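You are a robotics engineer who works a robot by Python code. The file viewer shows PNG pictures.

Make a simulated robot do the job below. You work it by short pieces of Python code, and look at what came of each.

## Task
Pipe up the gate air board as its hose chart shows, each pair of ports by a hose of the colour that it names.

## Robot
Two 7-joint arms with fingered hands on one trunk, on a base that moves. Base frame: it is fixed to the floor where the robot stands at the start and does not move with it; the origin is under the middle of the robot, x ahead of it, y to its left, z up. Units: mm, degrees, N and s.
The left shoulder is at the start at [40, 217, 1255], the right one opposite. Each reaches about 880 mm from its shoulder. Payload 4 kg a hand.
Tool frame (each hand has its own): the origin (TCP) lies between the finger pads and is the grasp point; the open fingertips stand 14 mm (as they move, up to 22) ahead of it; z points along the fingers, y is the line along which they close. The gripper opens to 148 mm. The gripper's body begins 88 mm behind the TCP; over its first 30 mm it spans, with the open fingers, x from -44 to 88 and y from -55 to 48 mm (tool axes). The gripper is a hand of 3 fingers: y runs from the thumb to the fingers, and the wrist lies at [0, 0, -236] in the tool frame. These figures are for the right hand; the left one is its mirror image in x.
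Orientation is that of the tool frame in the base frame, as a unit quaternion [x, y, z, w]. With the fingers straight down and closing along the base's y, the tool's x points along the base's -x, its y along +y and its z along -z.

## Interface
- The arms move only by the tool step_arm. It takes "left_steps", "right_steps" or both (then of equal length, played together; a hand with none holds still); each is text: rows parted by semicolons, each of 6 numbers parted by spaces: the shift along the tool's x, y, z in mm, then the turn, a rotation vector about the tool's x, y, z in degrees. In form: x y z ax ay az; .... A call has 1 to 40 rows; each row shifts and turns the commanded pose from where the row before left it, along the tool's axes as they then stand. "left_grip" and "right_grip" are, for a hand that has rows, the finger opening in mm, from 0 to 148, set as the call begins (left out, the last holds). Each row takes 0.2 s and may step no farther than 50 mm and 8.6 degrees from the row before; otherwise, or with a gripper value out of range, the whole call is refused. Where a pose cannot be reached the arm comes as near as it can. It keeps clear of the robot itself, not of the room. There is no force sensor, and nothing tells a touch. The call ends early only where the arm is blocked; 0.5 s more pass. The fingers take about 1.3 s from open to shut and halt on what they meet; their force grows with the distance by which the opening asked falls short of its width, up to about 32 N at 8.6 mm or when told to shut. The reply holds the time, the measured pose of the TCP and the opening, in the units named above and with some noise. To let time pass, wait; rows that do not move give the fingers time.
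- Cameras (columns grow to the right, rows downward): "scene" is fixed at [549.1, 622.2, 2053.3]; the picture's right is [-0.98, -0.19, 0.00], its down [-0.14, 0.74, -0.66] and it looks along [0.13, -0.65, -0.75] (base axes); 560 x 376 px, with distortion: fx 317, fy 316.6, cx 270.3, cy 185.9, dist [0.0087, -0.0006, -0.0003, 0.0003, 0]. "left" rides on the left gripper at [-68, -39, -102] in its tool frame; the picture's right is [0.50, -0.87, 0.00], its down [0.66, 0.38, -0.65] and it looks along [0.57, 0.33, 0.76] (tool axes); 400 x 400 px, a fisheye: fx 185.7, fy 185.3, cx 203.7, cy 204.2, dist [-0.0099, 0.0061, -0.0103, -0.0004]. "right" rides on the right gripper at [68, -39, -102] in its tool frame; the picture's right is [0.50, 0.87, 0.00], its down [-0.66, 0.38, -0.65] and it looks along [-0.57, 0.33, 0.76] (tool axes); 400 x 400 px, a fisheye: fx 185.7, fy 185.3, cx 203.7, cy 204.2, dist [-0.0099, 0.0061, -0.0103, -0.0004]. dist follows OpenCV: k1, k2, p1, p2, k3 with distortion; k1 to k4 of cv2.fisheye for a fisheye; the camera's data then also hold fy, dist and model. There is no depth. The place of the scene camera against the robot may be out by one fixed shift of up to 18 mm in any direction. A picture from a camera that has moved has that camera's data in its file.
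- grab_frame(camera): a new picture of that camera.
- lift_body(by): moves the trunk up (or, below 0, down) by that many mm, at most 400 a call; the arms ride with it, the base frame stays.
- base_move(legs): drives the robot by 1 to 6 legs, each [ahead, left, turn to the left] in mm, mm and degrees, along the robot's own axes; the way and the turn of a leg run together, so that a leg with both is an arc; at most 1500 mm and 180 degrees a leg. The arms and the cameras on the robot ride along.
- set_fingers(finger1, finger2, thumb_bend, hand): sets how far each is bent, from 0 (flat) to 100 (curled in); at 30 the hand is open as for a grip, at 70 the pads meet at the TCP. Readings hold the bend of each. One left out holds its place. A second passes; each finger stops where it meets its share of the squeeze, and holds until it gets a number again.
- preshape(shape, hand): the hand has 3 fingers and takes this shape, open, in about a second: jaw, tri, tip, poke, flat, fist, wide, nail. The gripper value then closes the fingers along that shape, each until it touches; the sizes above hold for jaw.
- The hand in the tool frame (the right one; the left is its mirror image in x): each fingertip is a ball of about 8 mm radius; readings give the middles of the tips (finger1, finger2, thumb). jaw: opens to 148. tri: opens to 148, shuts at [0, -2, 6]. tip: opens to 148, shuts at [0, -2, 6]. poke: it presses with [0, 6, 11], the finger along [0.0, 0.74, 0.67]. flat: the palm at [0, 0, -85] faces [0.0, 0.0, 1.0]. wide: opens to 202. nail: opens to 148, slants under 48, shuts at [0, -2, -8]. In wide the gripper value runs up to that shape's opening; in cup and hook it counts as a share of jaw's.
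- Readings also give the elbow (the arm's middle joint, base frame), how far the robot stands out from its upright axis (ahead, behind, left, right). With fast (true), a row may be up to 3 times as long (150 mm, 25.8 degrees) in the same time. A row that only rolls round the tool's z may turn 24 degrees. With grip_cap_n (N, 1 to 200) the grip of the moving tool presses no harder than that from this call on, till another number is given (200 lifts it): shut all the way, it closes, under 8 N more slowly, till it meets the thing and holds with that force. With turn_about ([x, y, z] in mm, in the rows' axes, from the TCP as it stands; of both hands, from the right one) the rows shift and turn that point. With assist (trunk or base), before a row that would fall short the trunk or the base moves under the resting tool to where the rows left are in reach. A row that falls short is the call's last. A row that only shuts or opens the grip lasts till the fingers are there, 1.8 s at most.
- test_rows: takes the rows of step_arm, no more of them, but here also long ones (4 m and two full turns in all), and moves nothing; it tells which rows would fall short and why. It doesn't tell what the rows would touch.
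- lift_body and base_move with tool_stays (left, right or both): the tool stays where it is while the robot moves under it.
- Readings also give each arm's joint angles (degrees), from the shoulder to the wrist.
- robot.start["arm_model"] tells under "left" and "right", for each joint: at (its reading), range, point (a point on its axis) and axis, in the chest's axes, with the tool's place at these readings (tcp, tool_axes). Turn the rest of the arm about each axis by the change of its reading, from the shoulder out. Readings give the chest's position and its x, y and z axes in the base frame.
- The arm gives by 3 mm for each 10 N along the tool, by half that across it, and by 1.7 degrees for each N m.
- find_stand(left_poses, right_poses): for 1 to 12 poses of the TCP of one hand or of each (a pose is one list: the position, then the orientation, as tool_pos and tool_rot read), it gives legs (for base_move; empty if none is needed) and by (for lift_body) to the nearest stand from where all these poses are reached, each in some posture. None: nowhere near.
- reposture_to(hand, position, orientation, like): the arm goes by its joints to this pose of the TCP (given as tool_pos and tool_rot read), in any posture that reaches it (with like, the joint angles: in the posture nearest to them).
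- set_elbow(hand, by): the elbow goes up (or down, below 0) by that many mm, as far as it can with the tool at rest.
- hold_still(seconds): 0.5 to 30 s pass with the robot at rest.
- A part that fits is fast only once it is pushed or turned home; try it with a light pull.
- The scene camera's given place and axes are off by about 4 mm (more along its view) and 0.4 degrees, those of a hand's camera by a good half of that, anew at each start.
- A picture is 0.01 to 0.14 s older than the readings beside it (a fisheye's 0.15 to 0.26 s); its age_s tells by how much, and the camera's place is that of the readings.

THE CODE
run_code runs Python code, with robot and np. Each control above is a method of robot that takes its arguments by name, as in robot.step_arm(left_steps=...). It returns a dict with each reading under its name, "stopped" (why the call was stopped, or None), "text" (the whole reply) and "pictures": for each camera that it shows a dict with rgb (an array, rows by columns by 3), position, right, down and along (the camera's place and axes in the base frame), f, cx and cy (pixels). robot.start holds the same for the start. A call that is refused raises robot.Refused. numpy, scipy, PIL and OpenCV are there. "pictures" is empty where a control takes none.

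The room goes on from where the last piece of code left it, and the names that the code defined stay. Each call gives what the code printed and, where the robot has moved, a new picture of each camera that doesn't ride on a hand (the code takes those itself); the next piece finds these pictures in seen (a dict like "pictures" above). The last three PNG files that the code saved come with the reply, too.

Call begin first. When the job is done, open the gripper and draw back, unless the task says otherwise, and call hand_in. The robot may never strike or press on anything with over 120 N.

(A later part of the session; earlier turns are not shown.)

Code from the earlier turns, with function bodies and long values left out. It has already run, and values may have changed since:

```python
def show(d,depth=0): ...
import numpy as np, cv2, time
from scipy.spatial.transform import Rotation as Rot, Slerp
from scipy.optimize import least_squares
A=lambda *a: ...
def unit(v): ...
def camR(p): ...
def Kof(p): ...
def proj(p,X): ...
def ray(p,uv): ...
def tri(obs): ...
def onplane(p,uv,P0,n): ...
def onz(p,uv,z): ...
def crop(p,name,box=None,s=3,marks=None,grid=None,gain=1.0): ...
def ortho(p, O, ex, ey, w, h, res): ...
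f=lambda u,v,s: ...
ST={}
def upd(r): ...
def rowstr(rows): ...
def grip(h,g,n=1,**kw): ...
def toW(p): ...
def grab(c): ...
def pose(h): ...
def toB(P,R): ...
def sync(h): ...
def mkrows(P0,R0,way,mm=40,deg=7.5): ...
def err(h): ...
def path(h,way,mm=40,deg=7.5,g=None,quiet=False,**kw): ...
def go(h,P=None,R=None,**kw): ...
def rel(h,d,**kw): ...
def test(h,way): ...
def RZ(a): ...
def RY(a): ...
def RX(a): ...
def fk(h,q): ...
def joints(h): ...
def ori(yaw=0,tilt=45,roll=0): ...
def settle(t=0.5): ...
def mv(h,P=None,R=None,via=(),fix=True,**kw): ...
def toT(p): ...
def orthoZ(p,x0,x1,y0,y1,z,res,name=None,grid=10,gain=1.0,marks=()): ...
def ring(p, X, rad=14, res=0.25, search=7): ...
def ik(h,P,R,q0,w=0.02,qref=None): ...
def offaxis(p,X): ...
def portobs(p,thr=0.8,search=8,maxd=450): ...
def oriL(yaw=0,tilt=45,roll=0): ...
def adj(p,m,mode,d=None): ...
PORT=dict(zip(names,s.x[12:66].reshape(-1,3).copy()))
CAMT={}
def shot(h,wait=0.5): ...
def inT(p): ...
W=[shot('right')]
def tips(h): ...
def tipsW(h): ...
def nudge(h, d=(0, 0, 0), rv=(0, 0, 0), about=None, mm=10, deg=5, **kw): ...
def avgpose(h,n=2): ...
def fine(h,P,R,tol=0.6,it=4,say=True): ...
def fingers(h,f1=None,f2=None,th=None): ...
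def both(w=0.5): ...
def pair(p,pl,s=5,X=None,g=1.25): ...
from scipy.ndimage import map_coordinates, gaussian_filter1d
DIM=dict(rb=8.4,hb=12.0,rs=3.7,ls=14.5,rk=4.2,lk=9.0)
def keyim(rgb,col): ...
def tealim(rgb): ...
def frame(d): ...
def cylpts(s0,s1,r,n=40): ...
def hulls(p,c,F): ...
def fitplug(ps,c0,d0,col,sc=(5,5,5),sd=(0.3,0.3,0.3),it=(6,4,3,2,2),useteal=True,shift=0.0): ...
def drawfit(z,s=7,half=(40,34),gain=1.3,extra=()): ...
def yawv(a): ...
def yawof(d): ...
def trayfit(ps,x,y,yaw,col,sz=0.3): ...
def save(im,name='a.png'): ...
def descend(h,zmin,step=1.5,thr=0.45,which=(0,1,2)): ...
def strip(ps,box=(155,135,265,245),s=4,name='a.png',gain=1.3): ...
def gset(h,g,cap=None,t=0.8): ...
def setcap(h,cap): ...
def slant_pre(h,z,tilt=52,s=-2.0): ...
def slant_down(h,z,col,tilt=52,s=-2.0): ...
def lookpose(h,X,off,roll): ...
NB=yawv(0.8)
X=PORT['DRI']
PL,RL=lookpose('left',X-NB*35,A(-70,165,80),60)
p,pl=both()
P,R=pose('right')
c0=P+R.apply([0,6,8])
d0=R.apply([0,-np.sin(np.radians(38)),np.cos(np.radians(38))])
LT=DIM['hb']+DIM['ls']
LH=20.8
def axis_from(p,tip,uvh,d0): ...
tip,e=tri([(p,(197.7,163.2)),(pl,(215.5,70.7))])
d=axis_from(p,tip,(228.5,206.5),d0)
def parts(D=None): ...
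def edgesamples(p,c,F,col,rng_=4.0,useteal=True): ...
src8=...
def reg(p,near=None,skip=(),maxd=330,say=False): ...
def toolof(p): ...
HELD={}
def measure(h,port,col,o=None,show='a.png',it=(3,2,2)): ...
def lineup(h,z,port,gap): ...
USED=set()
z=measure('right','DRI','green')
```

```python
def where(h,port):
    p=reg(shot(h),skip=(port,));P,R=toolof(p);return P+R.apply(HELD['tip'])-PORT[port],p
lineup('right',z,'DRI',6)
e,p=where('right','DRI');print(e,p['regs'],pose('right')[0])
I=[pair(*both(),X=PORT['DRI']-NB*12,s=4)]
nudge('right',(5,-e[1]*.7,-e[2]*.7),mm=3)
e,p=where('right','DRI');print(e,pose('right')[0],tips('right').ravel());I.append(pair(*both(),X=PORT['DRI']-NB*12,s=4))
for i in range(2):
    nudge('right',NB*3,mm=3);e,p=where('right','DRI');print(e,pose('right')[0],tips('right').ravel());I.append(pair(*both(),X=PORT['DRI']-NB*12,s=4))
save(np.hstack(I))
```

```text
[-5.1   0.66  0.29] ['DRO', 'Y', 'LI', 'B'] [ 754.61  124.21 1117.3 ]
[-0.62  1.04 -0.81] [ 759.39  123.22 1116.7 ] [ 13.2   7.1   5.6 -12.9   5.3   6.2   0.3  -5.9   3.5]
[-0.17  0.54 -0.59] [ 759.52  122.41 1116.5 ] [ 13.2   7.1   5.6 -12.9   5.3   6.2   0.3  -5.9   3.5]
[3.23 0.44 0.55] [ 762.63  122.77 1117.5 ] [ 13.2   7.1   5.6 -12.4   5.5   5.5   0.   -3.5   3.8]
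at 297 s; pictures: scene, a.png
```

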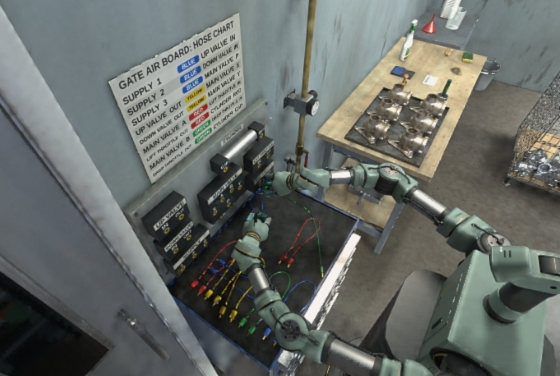

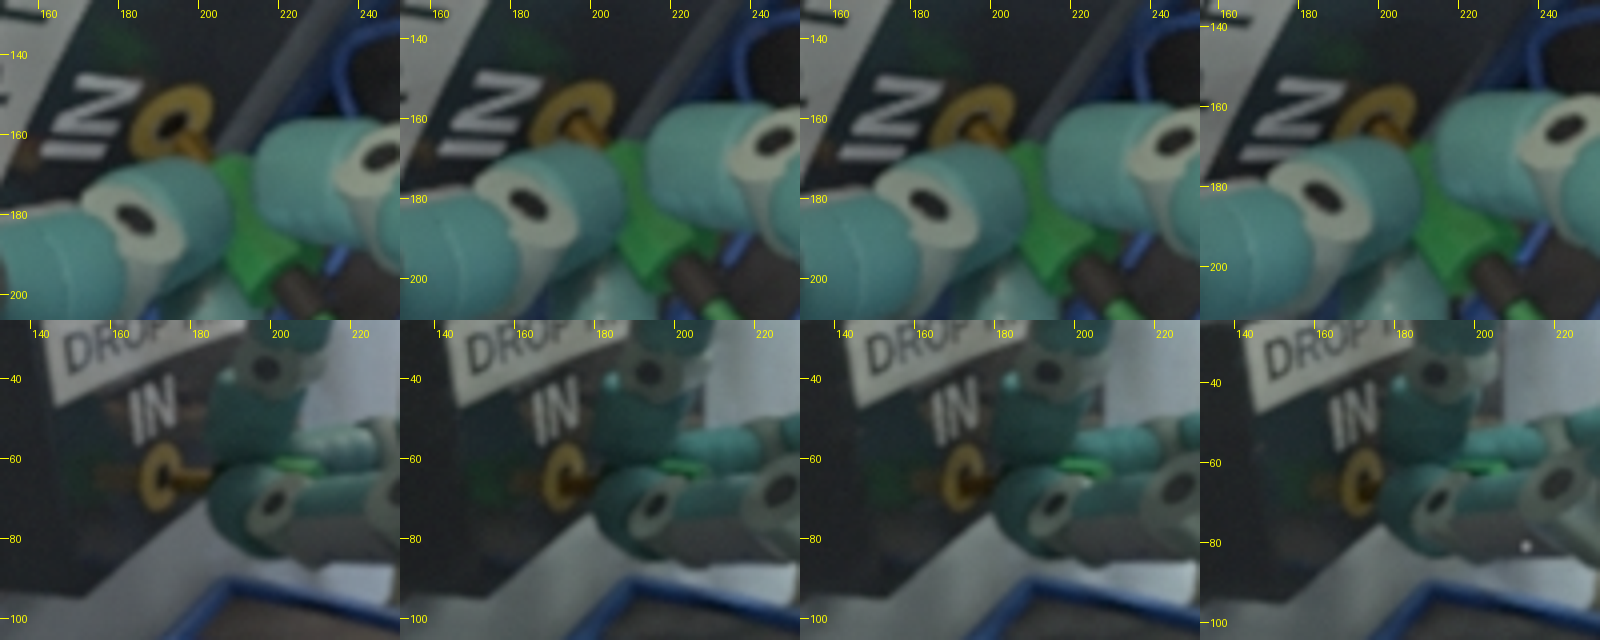

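```python
I=[]
for i in range(4):
    nudge('right',NB*3,mm=3);e,p=where('right','DRI');print(e,pose('right')[0],tips('right').ravel());I.append(pair(*both(),X=PORT['DRI']-NB*12,s=4))
save(np.hstack(I))
```

```text
[ 7.75  1.78 -0.6 ] [ 768.24  123.66 1116.9 ] [ 8.7  5.1  3.8 -8.5  4.5  5.6  0.  -3.5  3.8]
[10.95  2.49 -0.9 ] [ 769.76  123.66 1116.8 ] [ 8.7  5.1  3.8 -8.5  4.5  5.6  0.  -3.5  3.8]
[13.33  2.78 -0.2 ] [ 772.48  125.7  1116.8 ] [ 8.7  5.1  3.8 -8.5  4.5  5.6  0.  -3.5  3.8]
[16.07  1.22 -1.32] [ 775.28  123.75 1115.7 ] [ 8.7  5.1  3.8 -8.5  4.5  5.6  0.  -3.5  3.8]
at 305 s; pictures: scene, a.png
```

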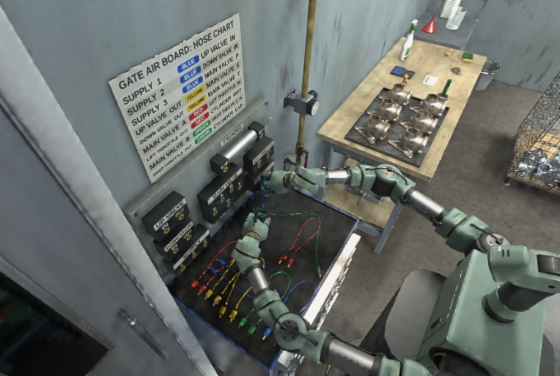

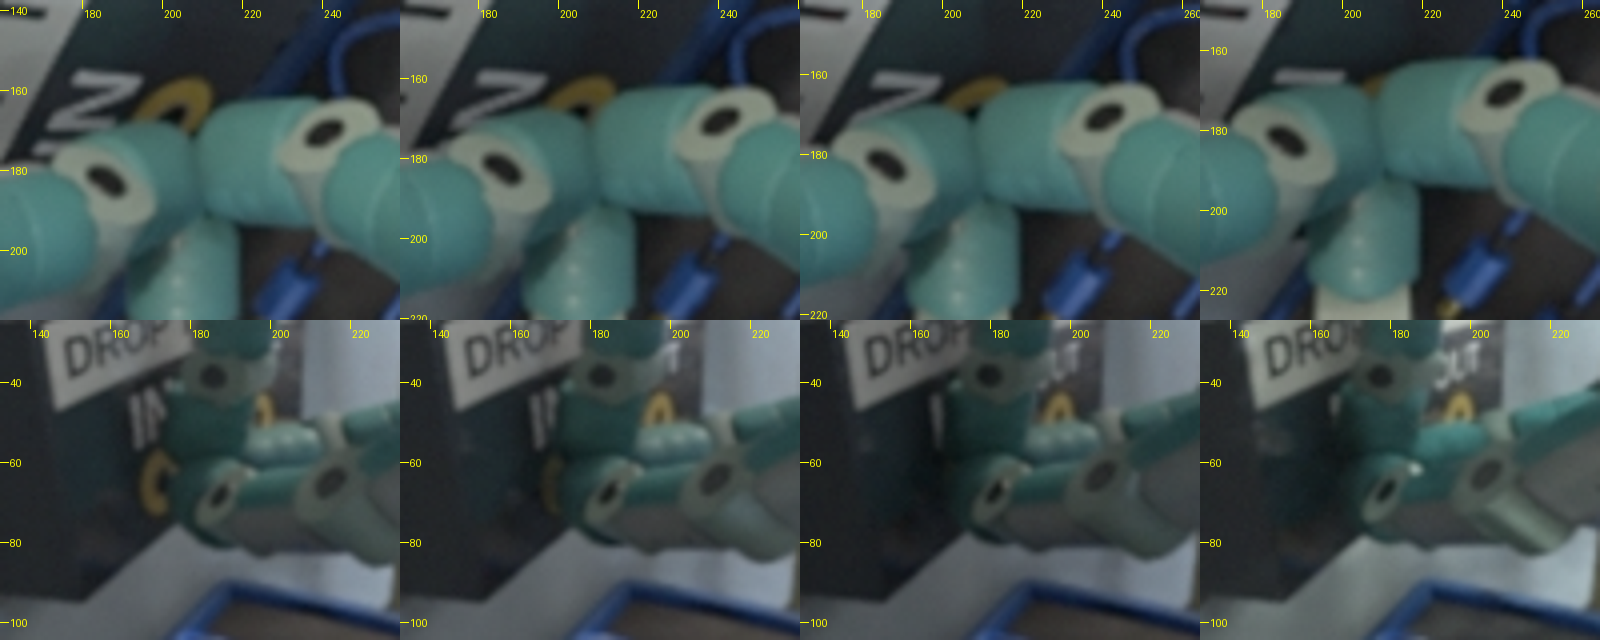

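```python
nudge('right',(-60,0,10),mm=15)
mv('left',A(560,450,1200),ori(-60,55,60),fix=False)
gset('right',148)
mv('right',A(620,140,1100),ori(20,35),fix=False)
p=shot('right');crop(p,'a.png',s=3,grid=20);orthoZ(p,380,850,-60,400,967,0.5,'b.png',grid=50,gain=1.3)
```

```text
left at [ 559.45  450.2  1202.1 ] err [-0.55  0.2   2.1 ] [-0.01  0.19 -0.09] gap 0.0 q [ 95.  56. -80.  98. -83.  59. -97.]
right at [ 620.77  138.43 1099.1 ] err [ 0.77 -1.57 -0.9 ] [ 0.27 -0.33  0.2 ] gap 147.0 q [  92.   37.  -85.   96. -134.   81.   19.]
at 315 s; pictures: scene, a.png, b.png
```

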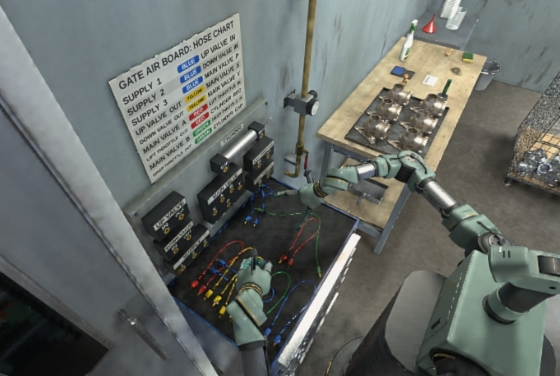

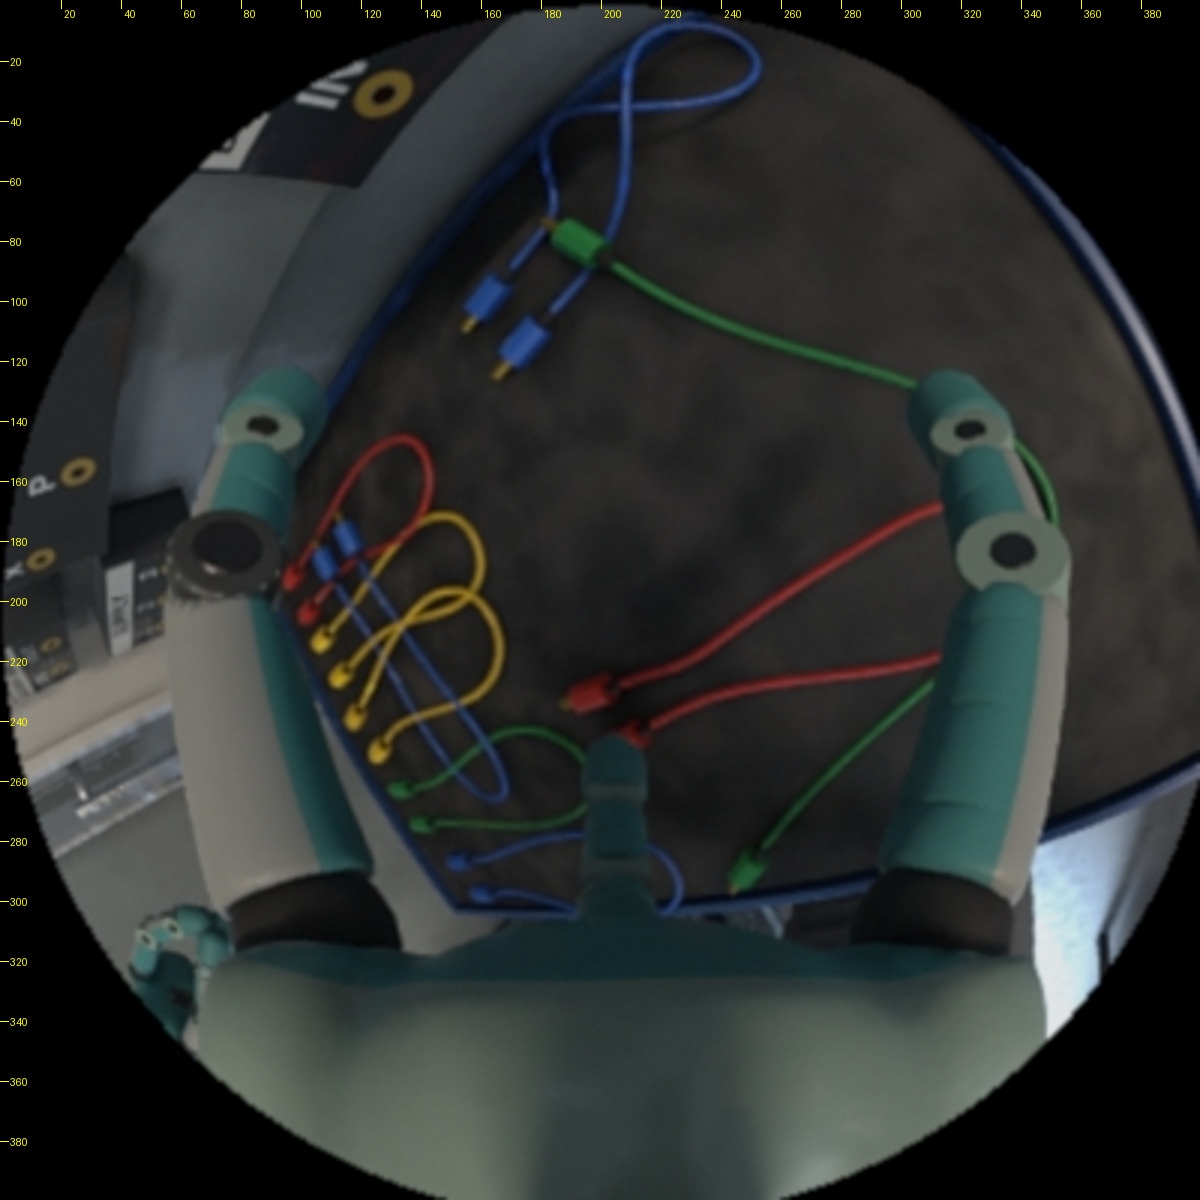

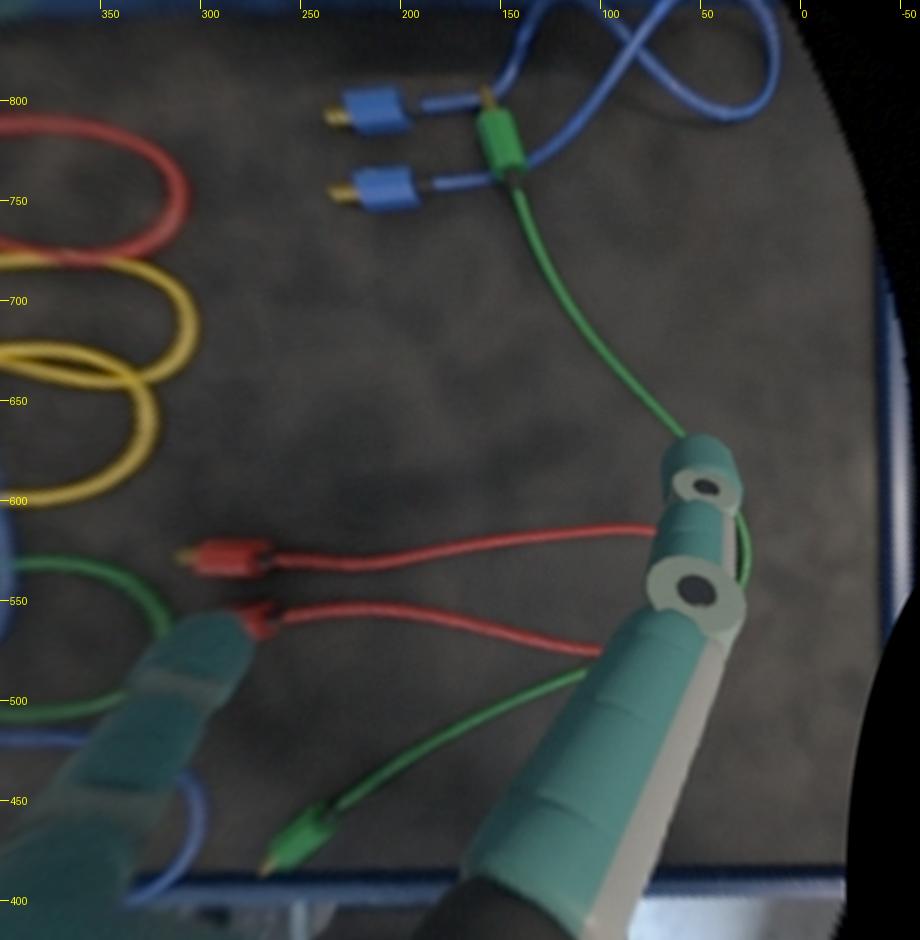

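```python
PL,RL=lookpose('left',A(560,280,968),A(10,170,140),60);mv('left',PL,RL,fix=False)
vs=[shot('left')]
mv('left',A(560,450,1200),RL,fix=False)
for P_,R_ in [(A(570,230,1030),ori(60,50)),(A(530,270,1030),ori(0,30)),(A(590,290,1030),ori(90,10))]:
    mv('right',P_,R_,fix=False);vs.append(shot('right'))
for x,y,yw in[(571,281,90),(539,277,97)]:
    z=fitplug(vs,(x,y,969),yawv(yw),'red',sc=(8,8,8),shift=0.5);print(z['c'],z['d'],z['n'],z['rms'],z['off'].ravel())
save(drawfit(z,5))
Rg=ori(50,52);gset('right',20)
mv('right',A(680,215,1000),Rg,via=[(A(640,230,1040),Rg)],fix=False);nudge('right',(0,0,-12))
z0=avgpose('right',3)[0][2];print(z0,tipsW('right')[:,2]-pose('right')[0][2])
for i in range(1,13):
    nudge('right',(0,0,-1.5));P_,_=avgpose('right',2);print('%.1f %.1f lag %.1f'%(z0-1.5*i,P_[2],P_[2]-(z0-1.5*i)),tips('right').ravel())
    if P_[2]-(z0-1.5*i)>2.6: break
nudge('right',(0,0,40))
```

```text
left at [570.5  421.76 984.9 ] err [2.43 0.7  2.23] [-0.1   0.01  0.07] gap 0.0 q [  76.   36.  -84.   61.  -72.   81. -166.]
left at [ 555.18  450.   1197.  ] err [-4.82 -0.   -3.  ] [ 0.03 -0.19  0.34] gap 0.0
left at [ 555.18  450.   1197.  ] err [-4.82 -0.   -3.  ] [ 0.03 -0.19  0.34] gap 0.0 q [ 100.   41.  -87.   65.  -70.   98. -158.]
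right at [ 569.15  229.98 1030.3 ] err [-0.85 -0.02  0.3 ] [-0.02  0.08 -0.31] gap 147.0 q [  77.   40.  -81.  100. -112.   49.  -14.]
right at [ 531.26  272.46 1029.5 ] err [ 1.26  2.46 -0.5 ] [-0.23  0.02  0.19] gap 147.0 q [  91.   16.  -96.  104. -152.  102.   60.]
right at [ 589.89  287.25 1031.  ] err [-0.11 -2.75  1.  ] [ 0.04  0.21 -0.2 ] gap 147.0 q [  94.    5.  -99.   54. -102.   93.  -70.]
[571.77 281.55 968.74] [0.03 1.   0.02] [(42, 11), (51, 12), (57, 20), (58, 28)] 0.3134122382951503 [-0.    0.   -0.02  0.17  0.56  0.71 -0.79  0.09]
[539.41 277.28 968.57] [-0.14  0.99  0.02] [(43, 11), (50, 11), (58, 22), (51, 26)] 0.3558824265390076 [-0.   -0.   -0.03  0.3   0.58  0.55 -0.98 -0.12]
right at [ 683.67  214.85 1000.4 ] err [ 3.67 -0.15  0.4 ] [-0.03 -0.13  0.  ] gap 19.0 q [  71.   29.  -75.   71. -107.   45.  -27.]
989.9 [-11.14 -10.93  10.24]
988.4 988.1 lag -0.3 [ 15.1   9.1   6.5 -14.8   8.6   6.7   0.3 -17.9   6.3]
986.9 985.0 lag -1.9 [ 15.1   9.1   6.5 -14.8   8.6   6.7   0.3 -17.9   6.3]
985.4 983.7 lag -1.7 [ 15.1   9.1   6.5 -14.8   8.6   6.7   0.3 -17.9   6.3]
983.9 982.5 lag -1.4 [ 15.1   9.1   6.5 -14.8   8.6   6.7   0.3 -17.9   6.3]
982.4 981.3 lag -1.1 [ 15.1   9.1   6.5 -14.8   8.6   6.7   0.3 -17.9   6.3]
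980.9 979.5 lag -1.4 [ 15.9   7.6   5.9 -16.1   9.2   5.8   0.3 -17.9   6.3]
979.4 978.8 lag -0.6 [ 14.9   9.    5.9 -16.2   9.2   6.5   0.3 -17.9   6.3]
977.9 978.8 lag 0.9 [ 14.9   9.    5.9 -15.1   8.7   6.    0.3 -17.9   6.3]
976.4 978.5 lag 2.1 [ 14.9   7.8   6.2 -15.3   8.4   5.5   0.3 -17.9   6.3]
974.9 978.4 lag 3.5 [ 14.9   8.3   5.8 -16.3   7.9   5.7   0.3 -17.9   6.3]
at 357 s; pictures: scene, a.png
```

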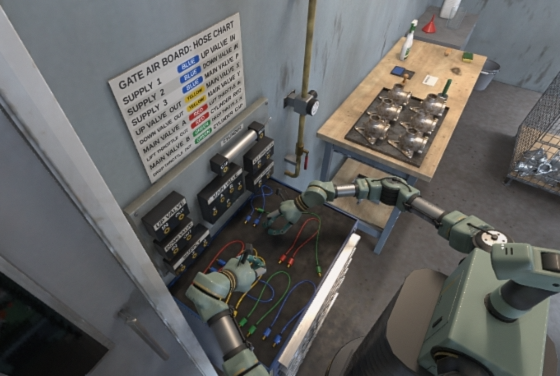

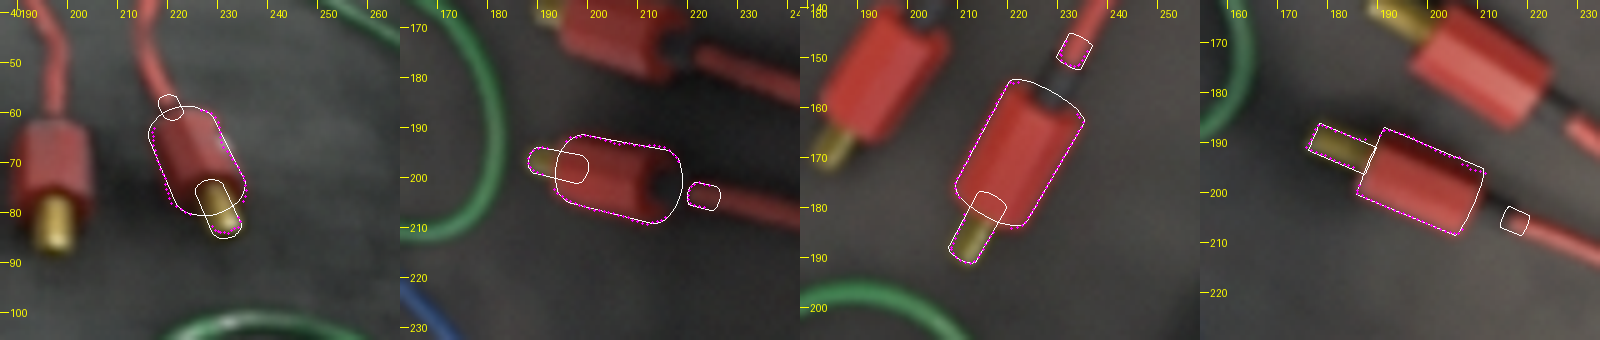

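```python
ZT=968.6;ZTRAY=960.6
src9=r'''
def handspheres(h,gap=None):
    m=1 if h=='right' else -1;S=[]
    r=np.hypot(*tips(h)[:,:2].T) if gap is None else [gap/2+8]*3
    for ri,a in zip(r,(30,150,-90)):
        u=A(m*np.cos(np.radians(a)),np.sin(np.radians(a)),0);k=np.clip((ri-15)/67,-.15,1)
        for rr,zz,R_ in((ri+3,3,10),(ri+14-13*k,-8-4*k,11),(49+21*k,-36-10*k,13),(45+10*k,-62,14),(41,-86,15)): S.append(np.r_[u*rr+A(0,0,zz),R_])
    S+=[A(0,0,-118,54),A(0,0,-160,42),A(0,0,-200,42),A(0,0,-240,52),A(m*72,-42,-114,26),A(m*50,-29,-140,20)]
    return A(S)
def spheresW(h,P,R,gap=None):
    S=handspheres(h,gap);return np.c_[P+R.apply(S[:,:3]),S[:,3]]
def armspheres(h,q):
    pts=fk(h,q)[2];S=[]
    for a,b,r in((pts[2],pts[3],58),(pts[3],pts[4],55),(pts[4],pts[5],48)):
        for t in np.linspace(0,1,5): S.append(np.r_[a+(b-a)*t,r])
    return A(S)
BOXES={'tray':((395,-45,0),(840,612,ZTRAY)),'rimF':((395,-45,0),(408,612,ZTRAY+12)),'rimR':((395,-45,0),(840,-32,ZTRAY+12)),'rimL':((395,602,0),(840,615,ZTRAY+12)),
'wall':((828,-2000,0),(1200,2000,3000)),'blocksR':((789,20,1085),(840,165,1280)),'main':((786,220,1158),(840,405,1298)),'blocksL':((783,420,1085),(840,595,1390)),'cyl':((786,0,1328),(840,325,1385))}
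def boxdist(S):
    o={}
    for k,(lo,hi) in BOXES.items():
        d=np.maximum(np.maximum(A(lo)-S[:,:3],S[:,:3]-A(hi)),0);o[k]=(np.linalg.norm(d,axis=1)-S[:,3]).min()
    return o
def other(h): return 'left' if h=='right' else 'right'
def clearance(h,P,R,gap=None,oth=None):
    S=spheresW(h,P,R,gap);o=boxdist(S)
    T=oth if oth is not None else np.vstack([spheresW(other(h),*pose(other(h))),armspheres(other(h),joints(other(h)))])
    o['other']=(np.linalg.norm(S[:,None,:3]-T[None,:,:3],axis=2)-S[:,None,3]-T[None,:,3]).min()
    return o
def pathclear(h,way,gap=None):
    Pa,Ra=pose(h);best={}
    T=np.vstack([spheresW(other(h),*pose(other(h))),armspheres(other(h),joints(other(h)))])
    for P1,R1 in way:
        rv=(Ra.inv()*R1).as_rotvec()
        for t in np.linspace(0,1,13)[1:]:
            for k,v in clearance(h,Pa+(A(P1)-Pa)*t,Ra*Rot.from_rotvec(rv*t),gap,T).items(): best[k]=min(best.get(k,1e9),v)
        Pa,Ra=A(P1),R1
    return best
def smv(h,P=None,R=None,via=(),margin=12,fix=False,**kw):
    if P is None:P=pose(h)[0]
    if R is None:R=pose(h)[1]
    way=list(via)+[(A(P),R)]
    c=pathclear(h,way,kw.get('g'));bad={k:round(v) for k,v in c.items() if v<margin}
    if bad: raise Exception('too close: %s'%bad)
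    sync(h);t=test(h,way).split('\n')[0]
    if 'every row' not in t: raise Exception(t)
    return mv(h,P,R,via=via,fix=fix,**kw)
'''
open('lib9.py','w').write(src9); exec(src9)
smv('right',A(480,200,1120),ori(0,0),g=148)
a=shot('right',1.5)
smv('right',A(360,200,1120),ori(0,0));b=shot('right')
save(np.hstack([np.array(crop(v,None,s=2,grid=20)) for v in(a,b)]))
print(a['position'],b['position'])
I=[np.array(orthoZ(v,200,500,-100,650,zz,1.0,grid=50)) for zz in (950,) for v in(a,b)];save(np.vstack(I),'b.png')
```

```text
right at [ 475.93  197.67 1122.7 ] err [-4.07 -2.33  2.7 ] [ 0.13 -0.22 -0.11] gap 147.2
right at [ 475.93  197.67 1122.7 ] err [-4.07 -2.33  2.7 ] [ 0.13 -0.22 -0.11] gap 147.2 q [ 104.   24.  -92.   94. -115.  113.   34.]
right at [ 360.93  202.26 1117.6 ] err [ 0.93  2.26 -2.4 ] [-0.03 -0.25 -0.11] gap 147.2 q [ 102.   27.  -85.  120. -114.  114.   56.]
[ 514.    132.93 1222.49] [ 398.99  137.75 1218.44]
at 363 s; pictures: scene, a.png, b.png
```

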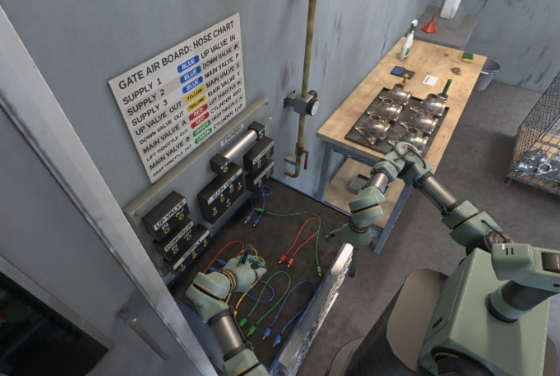

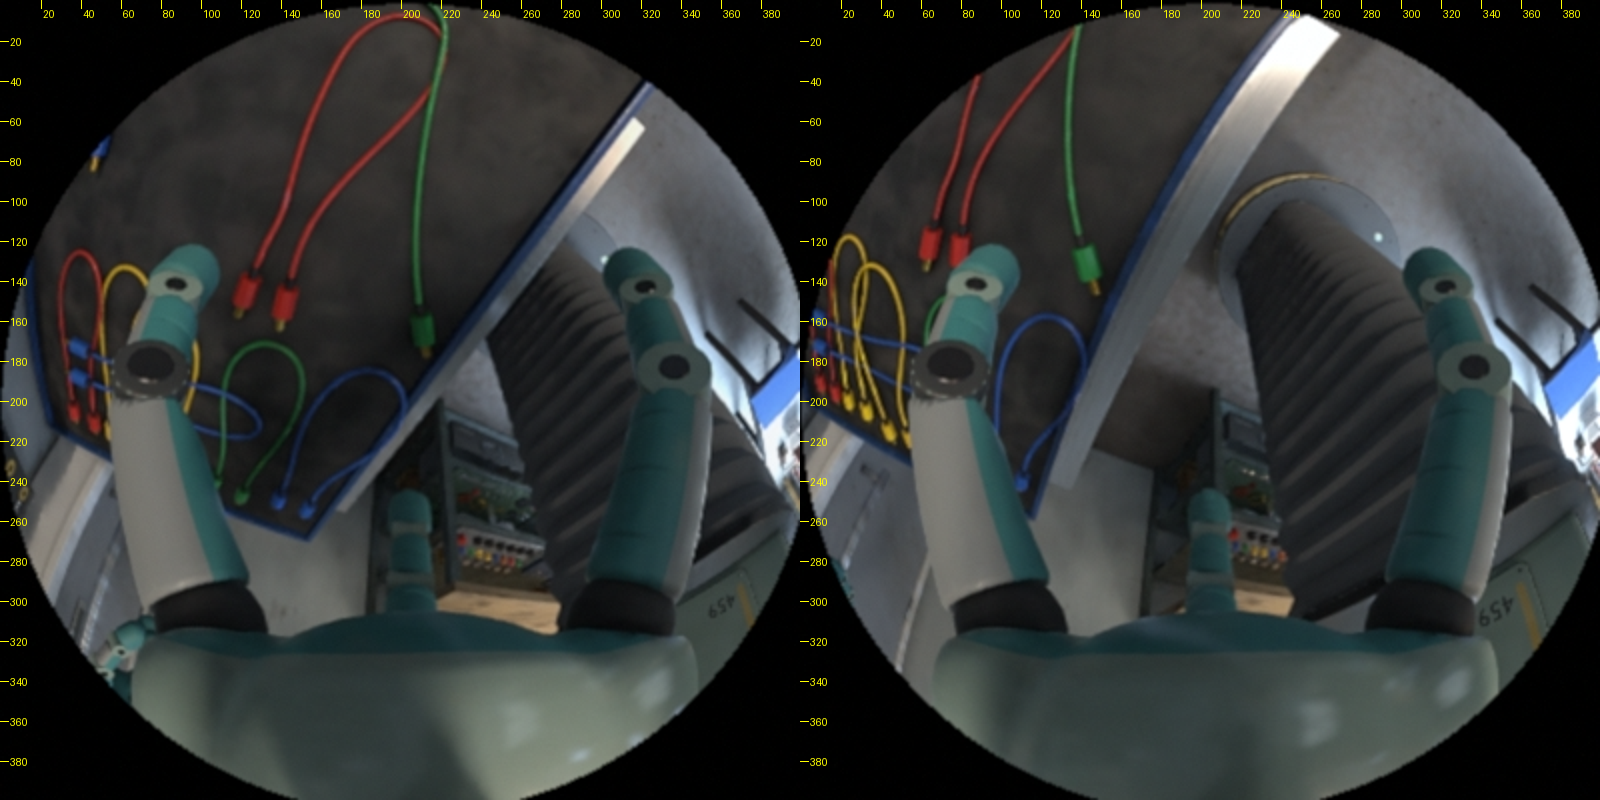

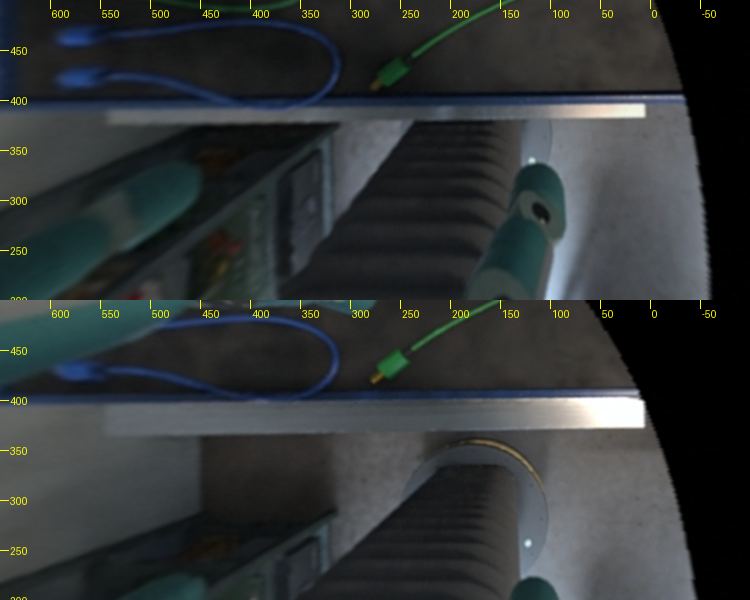

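```python
smv('left',A(500,480,1220),ori(-40,50,30))
r=upd(robot.base_move(legs=[[65,0,0]]));print(ST['robot x, y, heading'],ST['chest position'])
smv('right',A(650,170,1180),ori(0,60))
p=reg(shot('right'),say=True,maxd=400);print(p['dreg'])
pl=reg(shot('left'),say=True,maxd=450);print(pl['dreg'])
```

```text
left at [ 500.72  479.89 1220.3 ] err [ 0.72 -0.11  0.3 ] [ 0.16 -0.21 -0.25] gap 0.0 q [ 108.   64.  -89.  121. -109.   62.  -24.]
[144.6, 245.2, -23.4] [147.5, 243.7, 1260.1]
right at [ 648.48  171.16 1181.4 ] err [-1.52  1.16  1.4 ] [ 0.12  0.04 -0.1 ] gap 147.2 q [ 118.   28. -118.  120. -164.   86.   82.]
right reg ['DRI', 'DRO', 'P', 'Y', 'LI', 'CAP'] [-0.02  1.67  0.7 ] res 0.19
[-0.02  1.67  0.7  -0.   -0.03  0.07]
left reg ['S1', 'S2', 'S3', 'P', 'X', 'Y', 'B'] [0.68 0.52 0.33] res 0.2
[ 0.68  0.52  0.33 -0.01 -0.02  0.06]
at 372 s; pictures: scene
```

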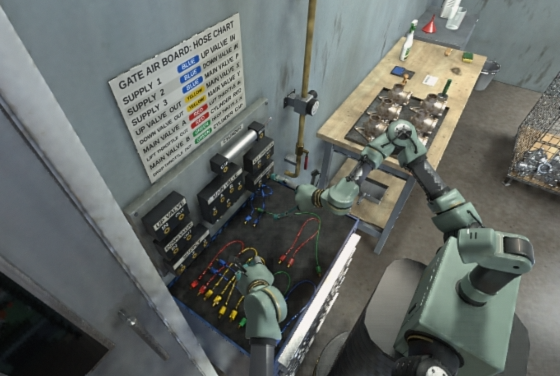

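```python
smv('right',A(670,105,1030),ori(-50,0),via=[(A(640,140,1120),ori(-20,25))],g=60)
p=shot('right',1);orthoZ(p,600,830,0,250,963.5,0.25,'a.png',grid=20,gain=1.3);print(joints('right'))
```

```text
right at [ 673.44  106.13 1028.1 ] err [ 3.44  1.13 -1.9 ] [-0.06  0.1   0.1 ] gap 59.7 q [  98.   19. -108.   57. -106.   98.   55.]
[  98.1   19.4 -107.7   56.9 -105.6   98.1   55.1]
at 376 s; pictures: scene, a.png
```

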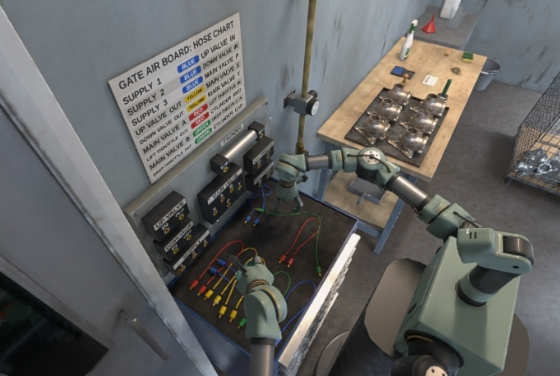

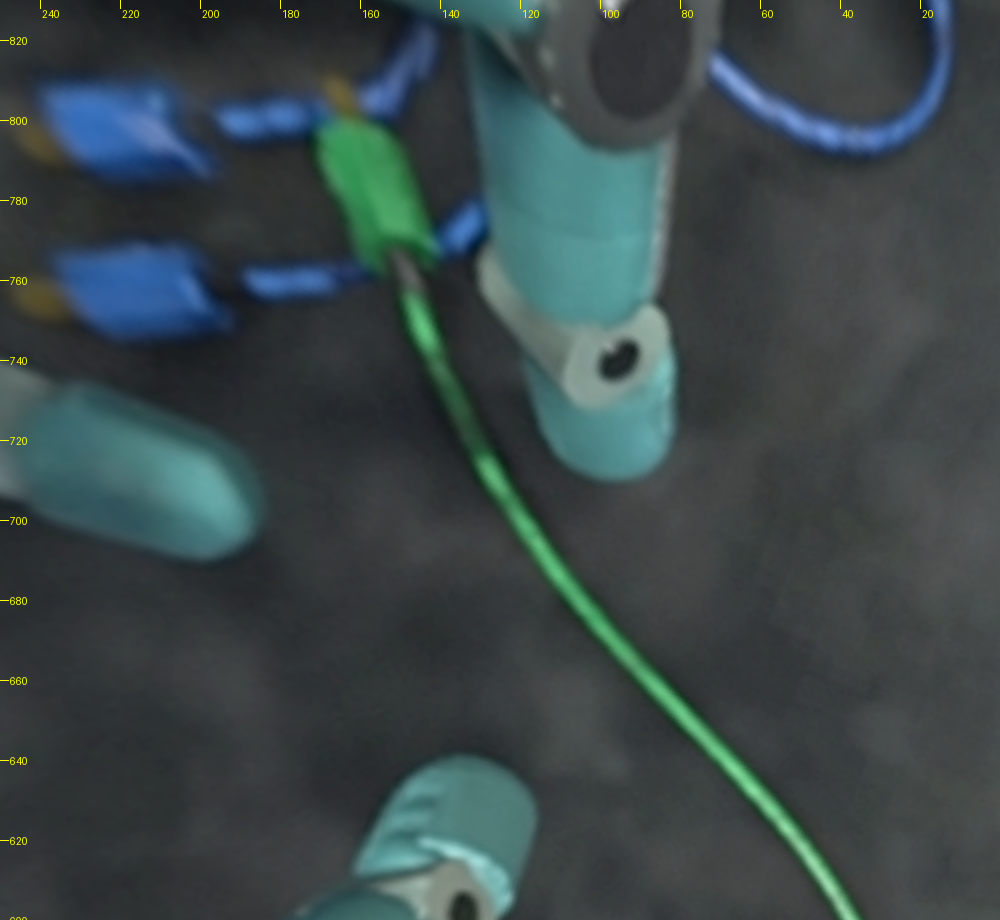

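```python
Rg=ori(-47,0);gset('right',24,cap=12)
mv('right',A(670,97,990),Rg,fix=False);fine('right',A(670,97,980),Rg,tol=1,it=2)
z0=avgpose('right',2)[0][2]
for i in range(1,10):
    nudge('right',(0,0,-1.5));P_,_=avgpose('right',1);print('%.1f %.1f lag %.1f'%(z0-1.5*i,P_[2],P_[2]-(z0-1.5*i)),tips('right').ravel())
    if P_[2]-(z0-1.5*i)>1.8 or z0-1.5*i<970: break
p0=shot('right')
gset('right',0,cap=12);p1=shot('right');print(tips('right').ravel())
nudge('right',(-10,-5,25),mm=6);p2=shot('right');print(tips('right').ravel())
strip([p0,p1,p2],box=(140,120,280,260),s=3)
```

```text
right at [667.35  95.24 990.6 ] err [-2.65 -1.76  0.6 ] [-0.25 -0.03 -0.36] gap 24.0 q [  95.   21. -108.   59. -106.   94.   55.]
right fine [670.91  97.86 979.7 ] left [-0.91 -0.86  0.3 ] 1
977.2 977.6 lag 0.4 [ 16.6  10.5   6.  -17.5   9.6   6.2   0.3 -20.    5.5]
975.7 975.2 lag -0.5 [ 16.6  10.5   6.  -17.5   9.6   6.2   0.3 -20.    5.5]
974.2 974.3 lag 0.1 [ 16.6  10.5   6.  -17.5   9.6   6.2   0.3 -20.    5.5]
972.7 974.1 lag 1.4 [ 16.6  10.5   6.  -17.5   9.6   6.2   0.3 -20.    5.5]
971.2 974.1 lag 2.9 [ 16.6  10.5   6.  -17.5   9.6   6.2   0.3 -20.    5.5]
[ 4.7  3.7  6.8 -5.4  2.8  7.1 -0.7 -3.7  6.9]
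[ 4.3  3.4  5.9 -4.5  3.3  6.4  0.  -4.6  5.1]
at 392 s; pictures: scene, a.png
```

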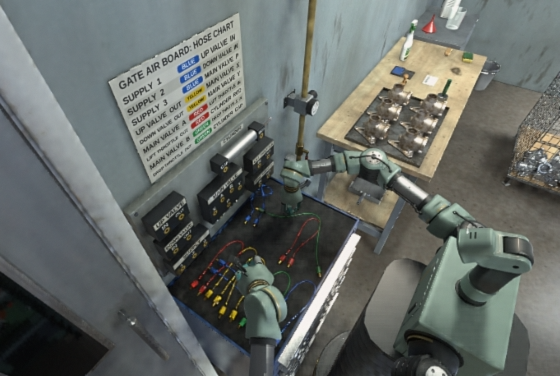

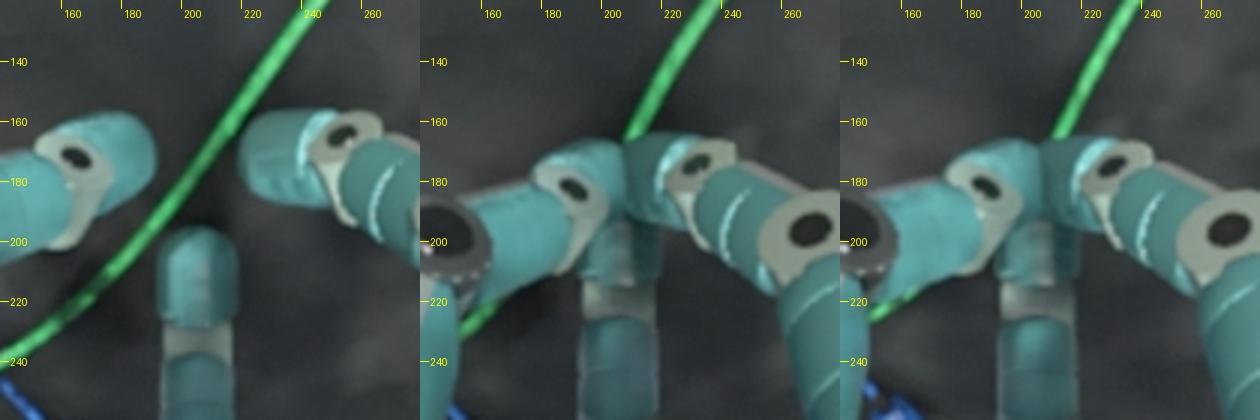

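```python
nudge('right',(-60,30,25),mm=10);p1=shot('right')
nudge('right',(0,20,110),mm=12)
PL,RL=lookpose('left',A(630,170,1080),A(-40,220,90),60);smv('left',PL,RL)
p2,pl=both(1);print(tips('right').ravel(),pose('right')[0])
strip([p1,p2,pl],box=(0,0,400,400),s=1,name='b.png');crop(pl,'a.png',s=3,grid=20)
```

```text
left at [ 604.59  326.68 1058.4 ] err [ 3.12  1.02 -0.79] [ 0.15 -0.25 -0.15] gap 0.0 q [  67.   42.  -73.   91.  -66.   46. -132.]
[ 4.3  3.4  5.9 -4.5  3.3  6.4  0.  -4.6  5.1] [ 602.46  141.76 1130.1 ]
at 404 s; pictures: scene, b.png, a.png
```

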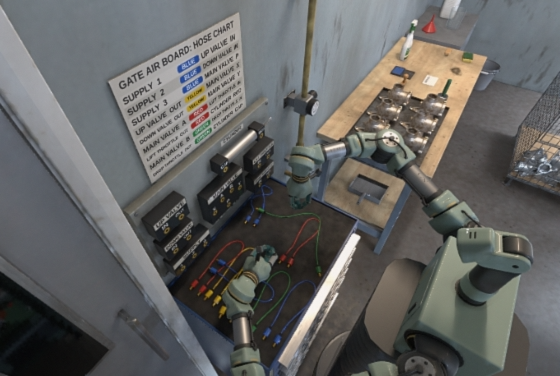

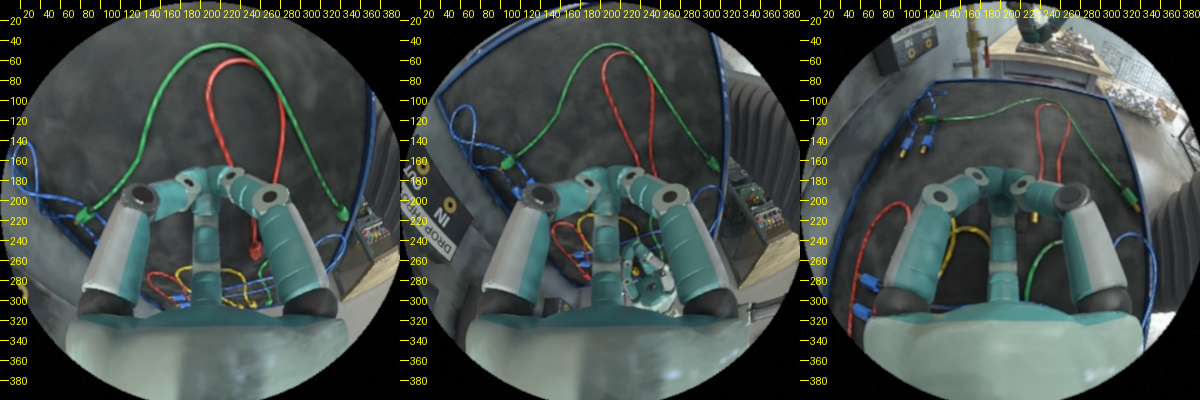

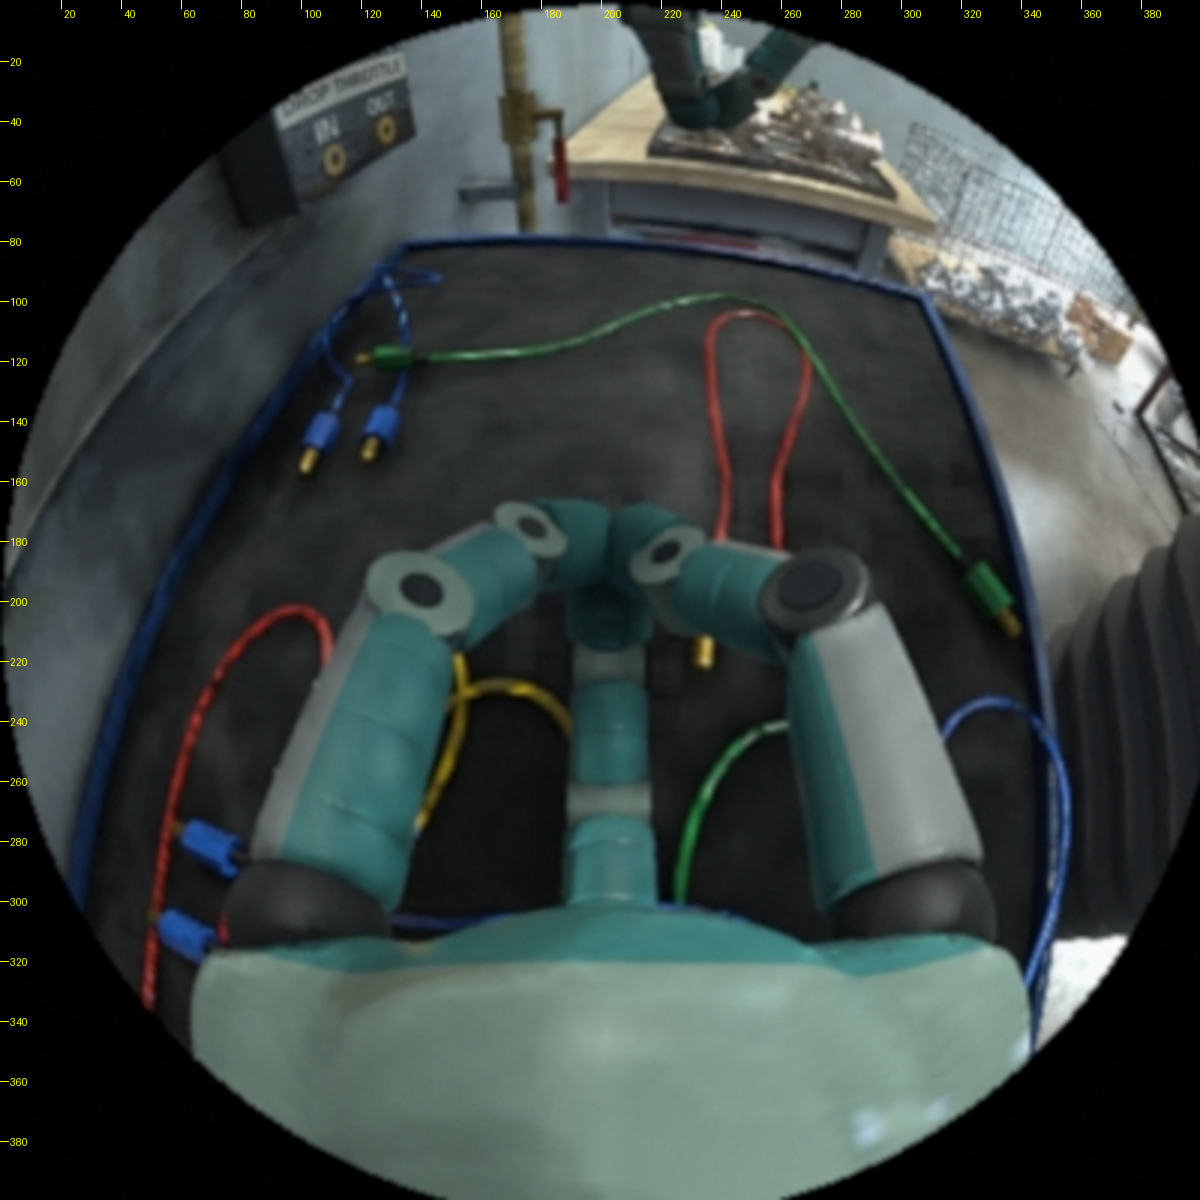

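```python
upd(robot.preshape(shape='nail',hand='right'));gset('right',30,cap=12)
smv('right',A(670,97,1010),Rg)
p=shot('right');orthoZ(p,620,720,50,150,963.5,0.25,'b.png',grid=10,gain=1.3)
mv('right',A(670,97,980),Rg,fix=False);fine('right',A(670,97,970),Rg,tol=1,it=2)
z0=avgpose('right',2)[0][2];print(tips('right').ravel())
for i in range(1,12):
    nudge('right',(0,0,-1.5));P_,_=avgpose('right',1);print('%.1f %.1f lag %.1f'%(z0-1.5*i,P_[2],P_[2]-(z0-1.5*i)),tips('right').ravel())
    if P_[2]-(z0-1.5*i)>1.8 or z0-1.5*i<956: break
p0=shot('right')
gset('right',0,cap=5,t=1);p1=shot('right');print(tips('right').ravel())
nudge('right',(0,0,24),mm=8);p2,pl=both();print(tips('right').ravel())
strip([p0,p1,p2],box=(140,120,280,260),s=3);save(pair(p2,pl),'c.png')
```

```text
right at [ 667.29   94.88 1009.4 ] err [-2.71 -2.12 -0.6 ] [ 0.1   0.06 -0.25] gap 31.1 q [  96.   22. -108.   60. -106.   96.   55.]
right at [671.96  96.68 980.9 ] err [ 1.96 -0.32  0.9 ] [0.03 0.16 0.34] gap 31.1 q [  93.   21. -107.   58. -106.   93.   54.]
right fine [670.77  96.92 968.6 ] left [-0.77  0.08  1.4 ] 1
[ 20.6  11.4  -7.8 -19.6  11.8  -8.   -0.1 -23.5  -8. ]
967.3 969.5 lag 2.2 [ 20.6  11.4  -7.8 -19.6  11.8  -8.   -0.1 -23.5  -8. ]
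[ 6.3  2.9 -7.1 -5.6  4.6 -7.2 -0.6 -6.7 -8. ]
[ 6.3  2.9 -7.1 -5.6  4.6 -7.2 -0.6 -6.7 -8. ]
at 423 s; pictures: scene, b.png, a.png, c.png
```

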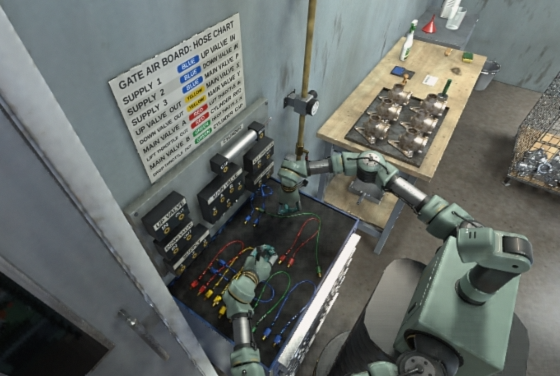

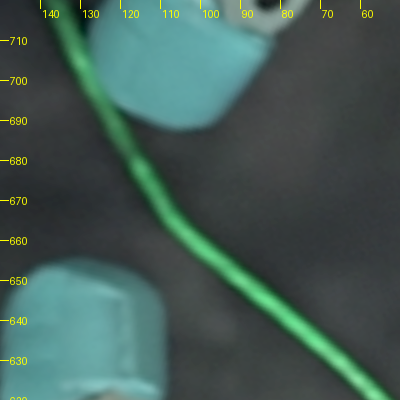

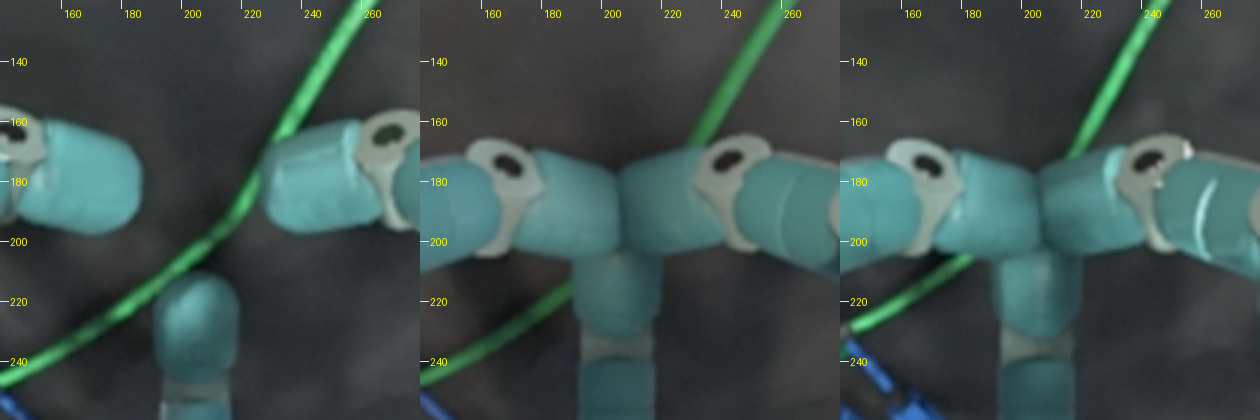

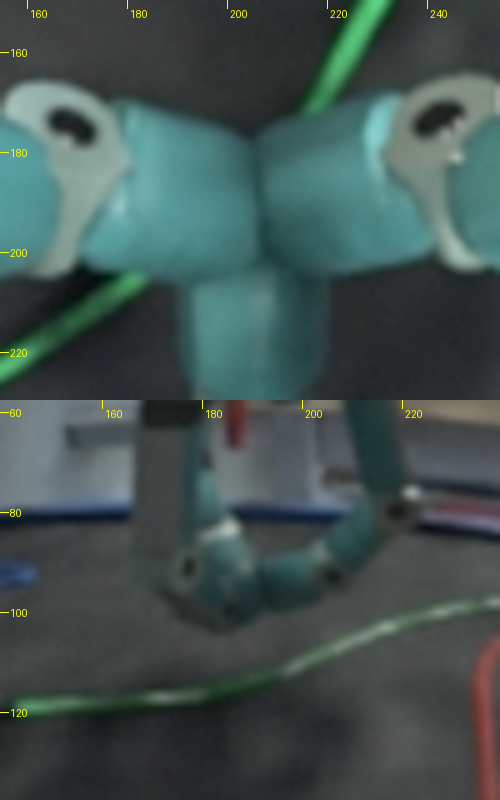

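```python
nudge('right',(0,0,30));upd(robot.preshape(shape='jaw',hand='right'));gset('right',60)
smv('right',A(715,135,1015),ori(18,42),margin=8)
PL,RL=lookpose('left',A(770,150,975),A(-90,170,150),60);smv('left',PL,RL)
p,pl=both()
z=fitplug([p,pl],(778,150,972),yawv(14),'green',shift=0.7);print(z['c'],z['d'],z['n'],z['rms'],z['off'])
save(drawfit(z,7,half=(55,45)))
```

```text
right at [ 715.24  135.24 1013.8 ] err [ 0.24  0.24 -1.2 ] [ 0.19 -0.01 -0.36] gap 59.7 q [  94.   35. -109.   93. -138.   52.   46.]
Traceback (most recent call last):
  File "code59", line 4, in <module>
    PL,RL=lookpose('left',A(770,150,975),A(-90,170,150),60);smv('left',PL,RL)
                                                            ~~~^^^^^^^^^^^^^^
Exception: too close: {'tray': 12}
at 432 s; pictures: scene
```

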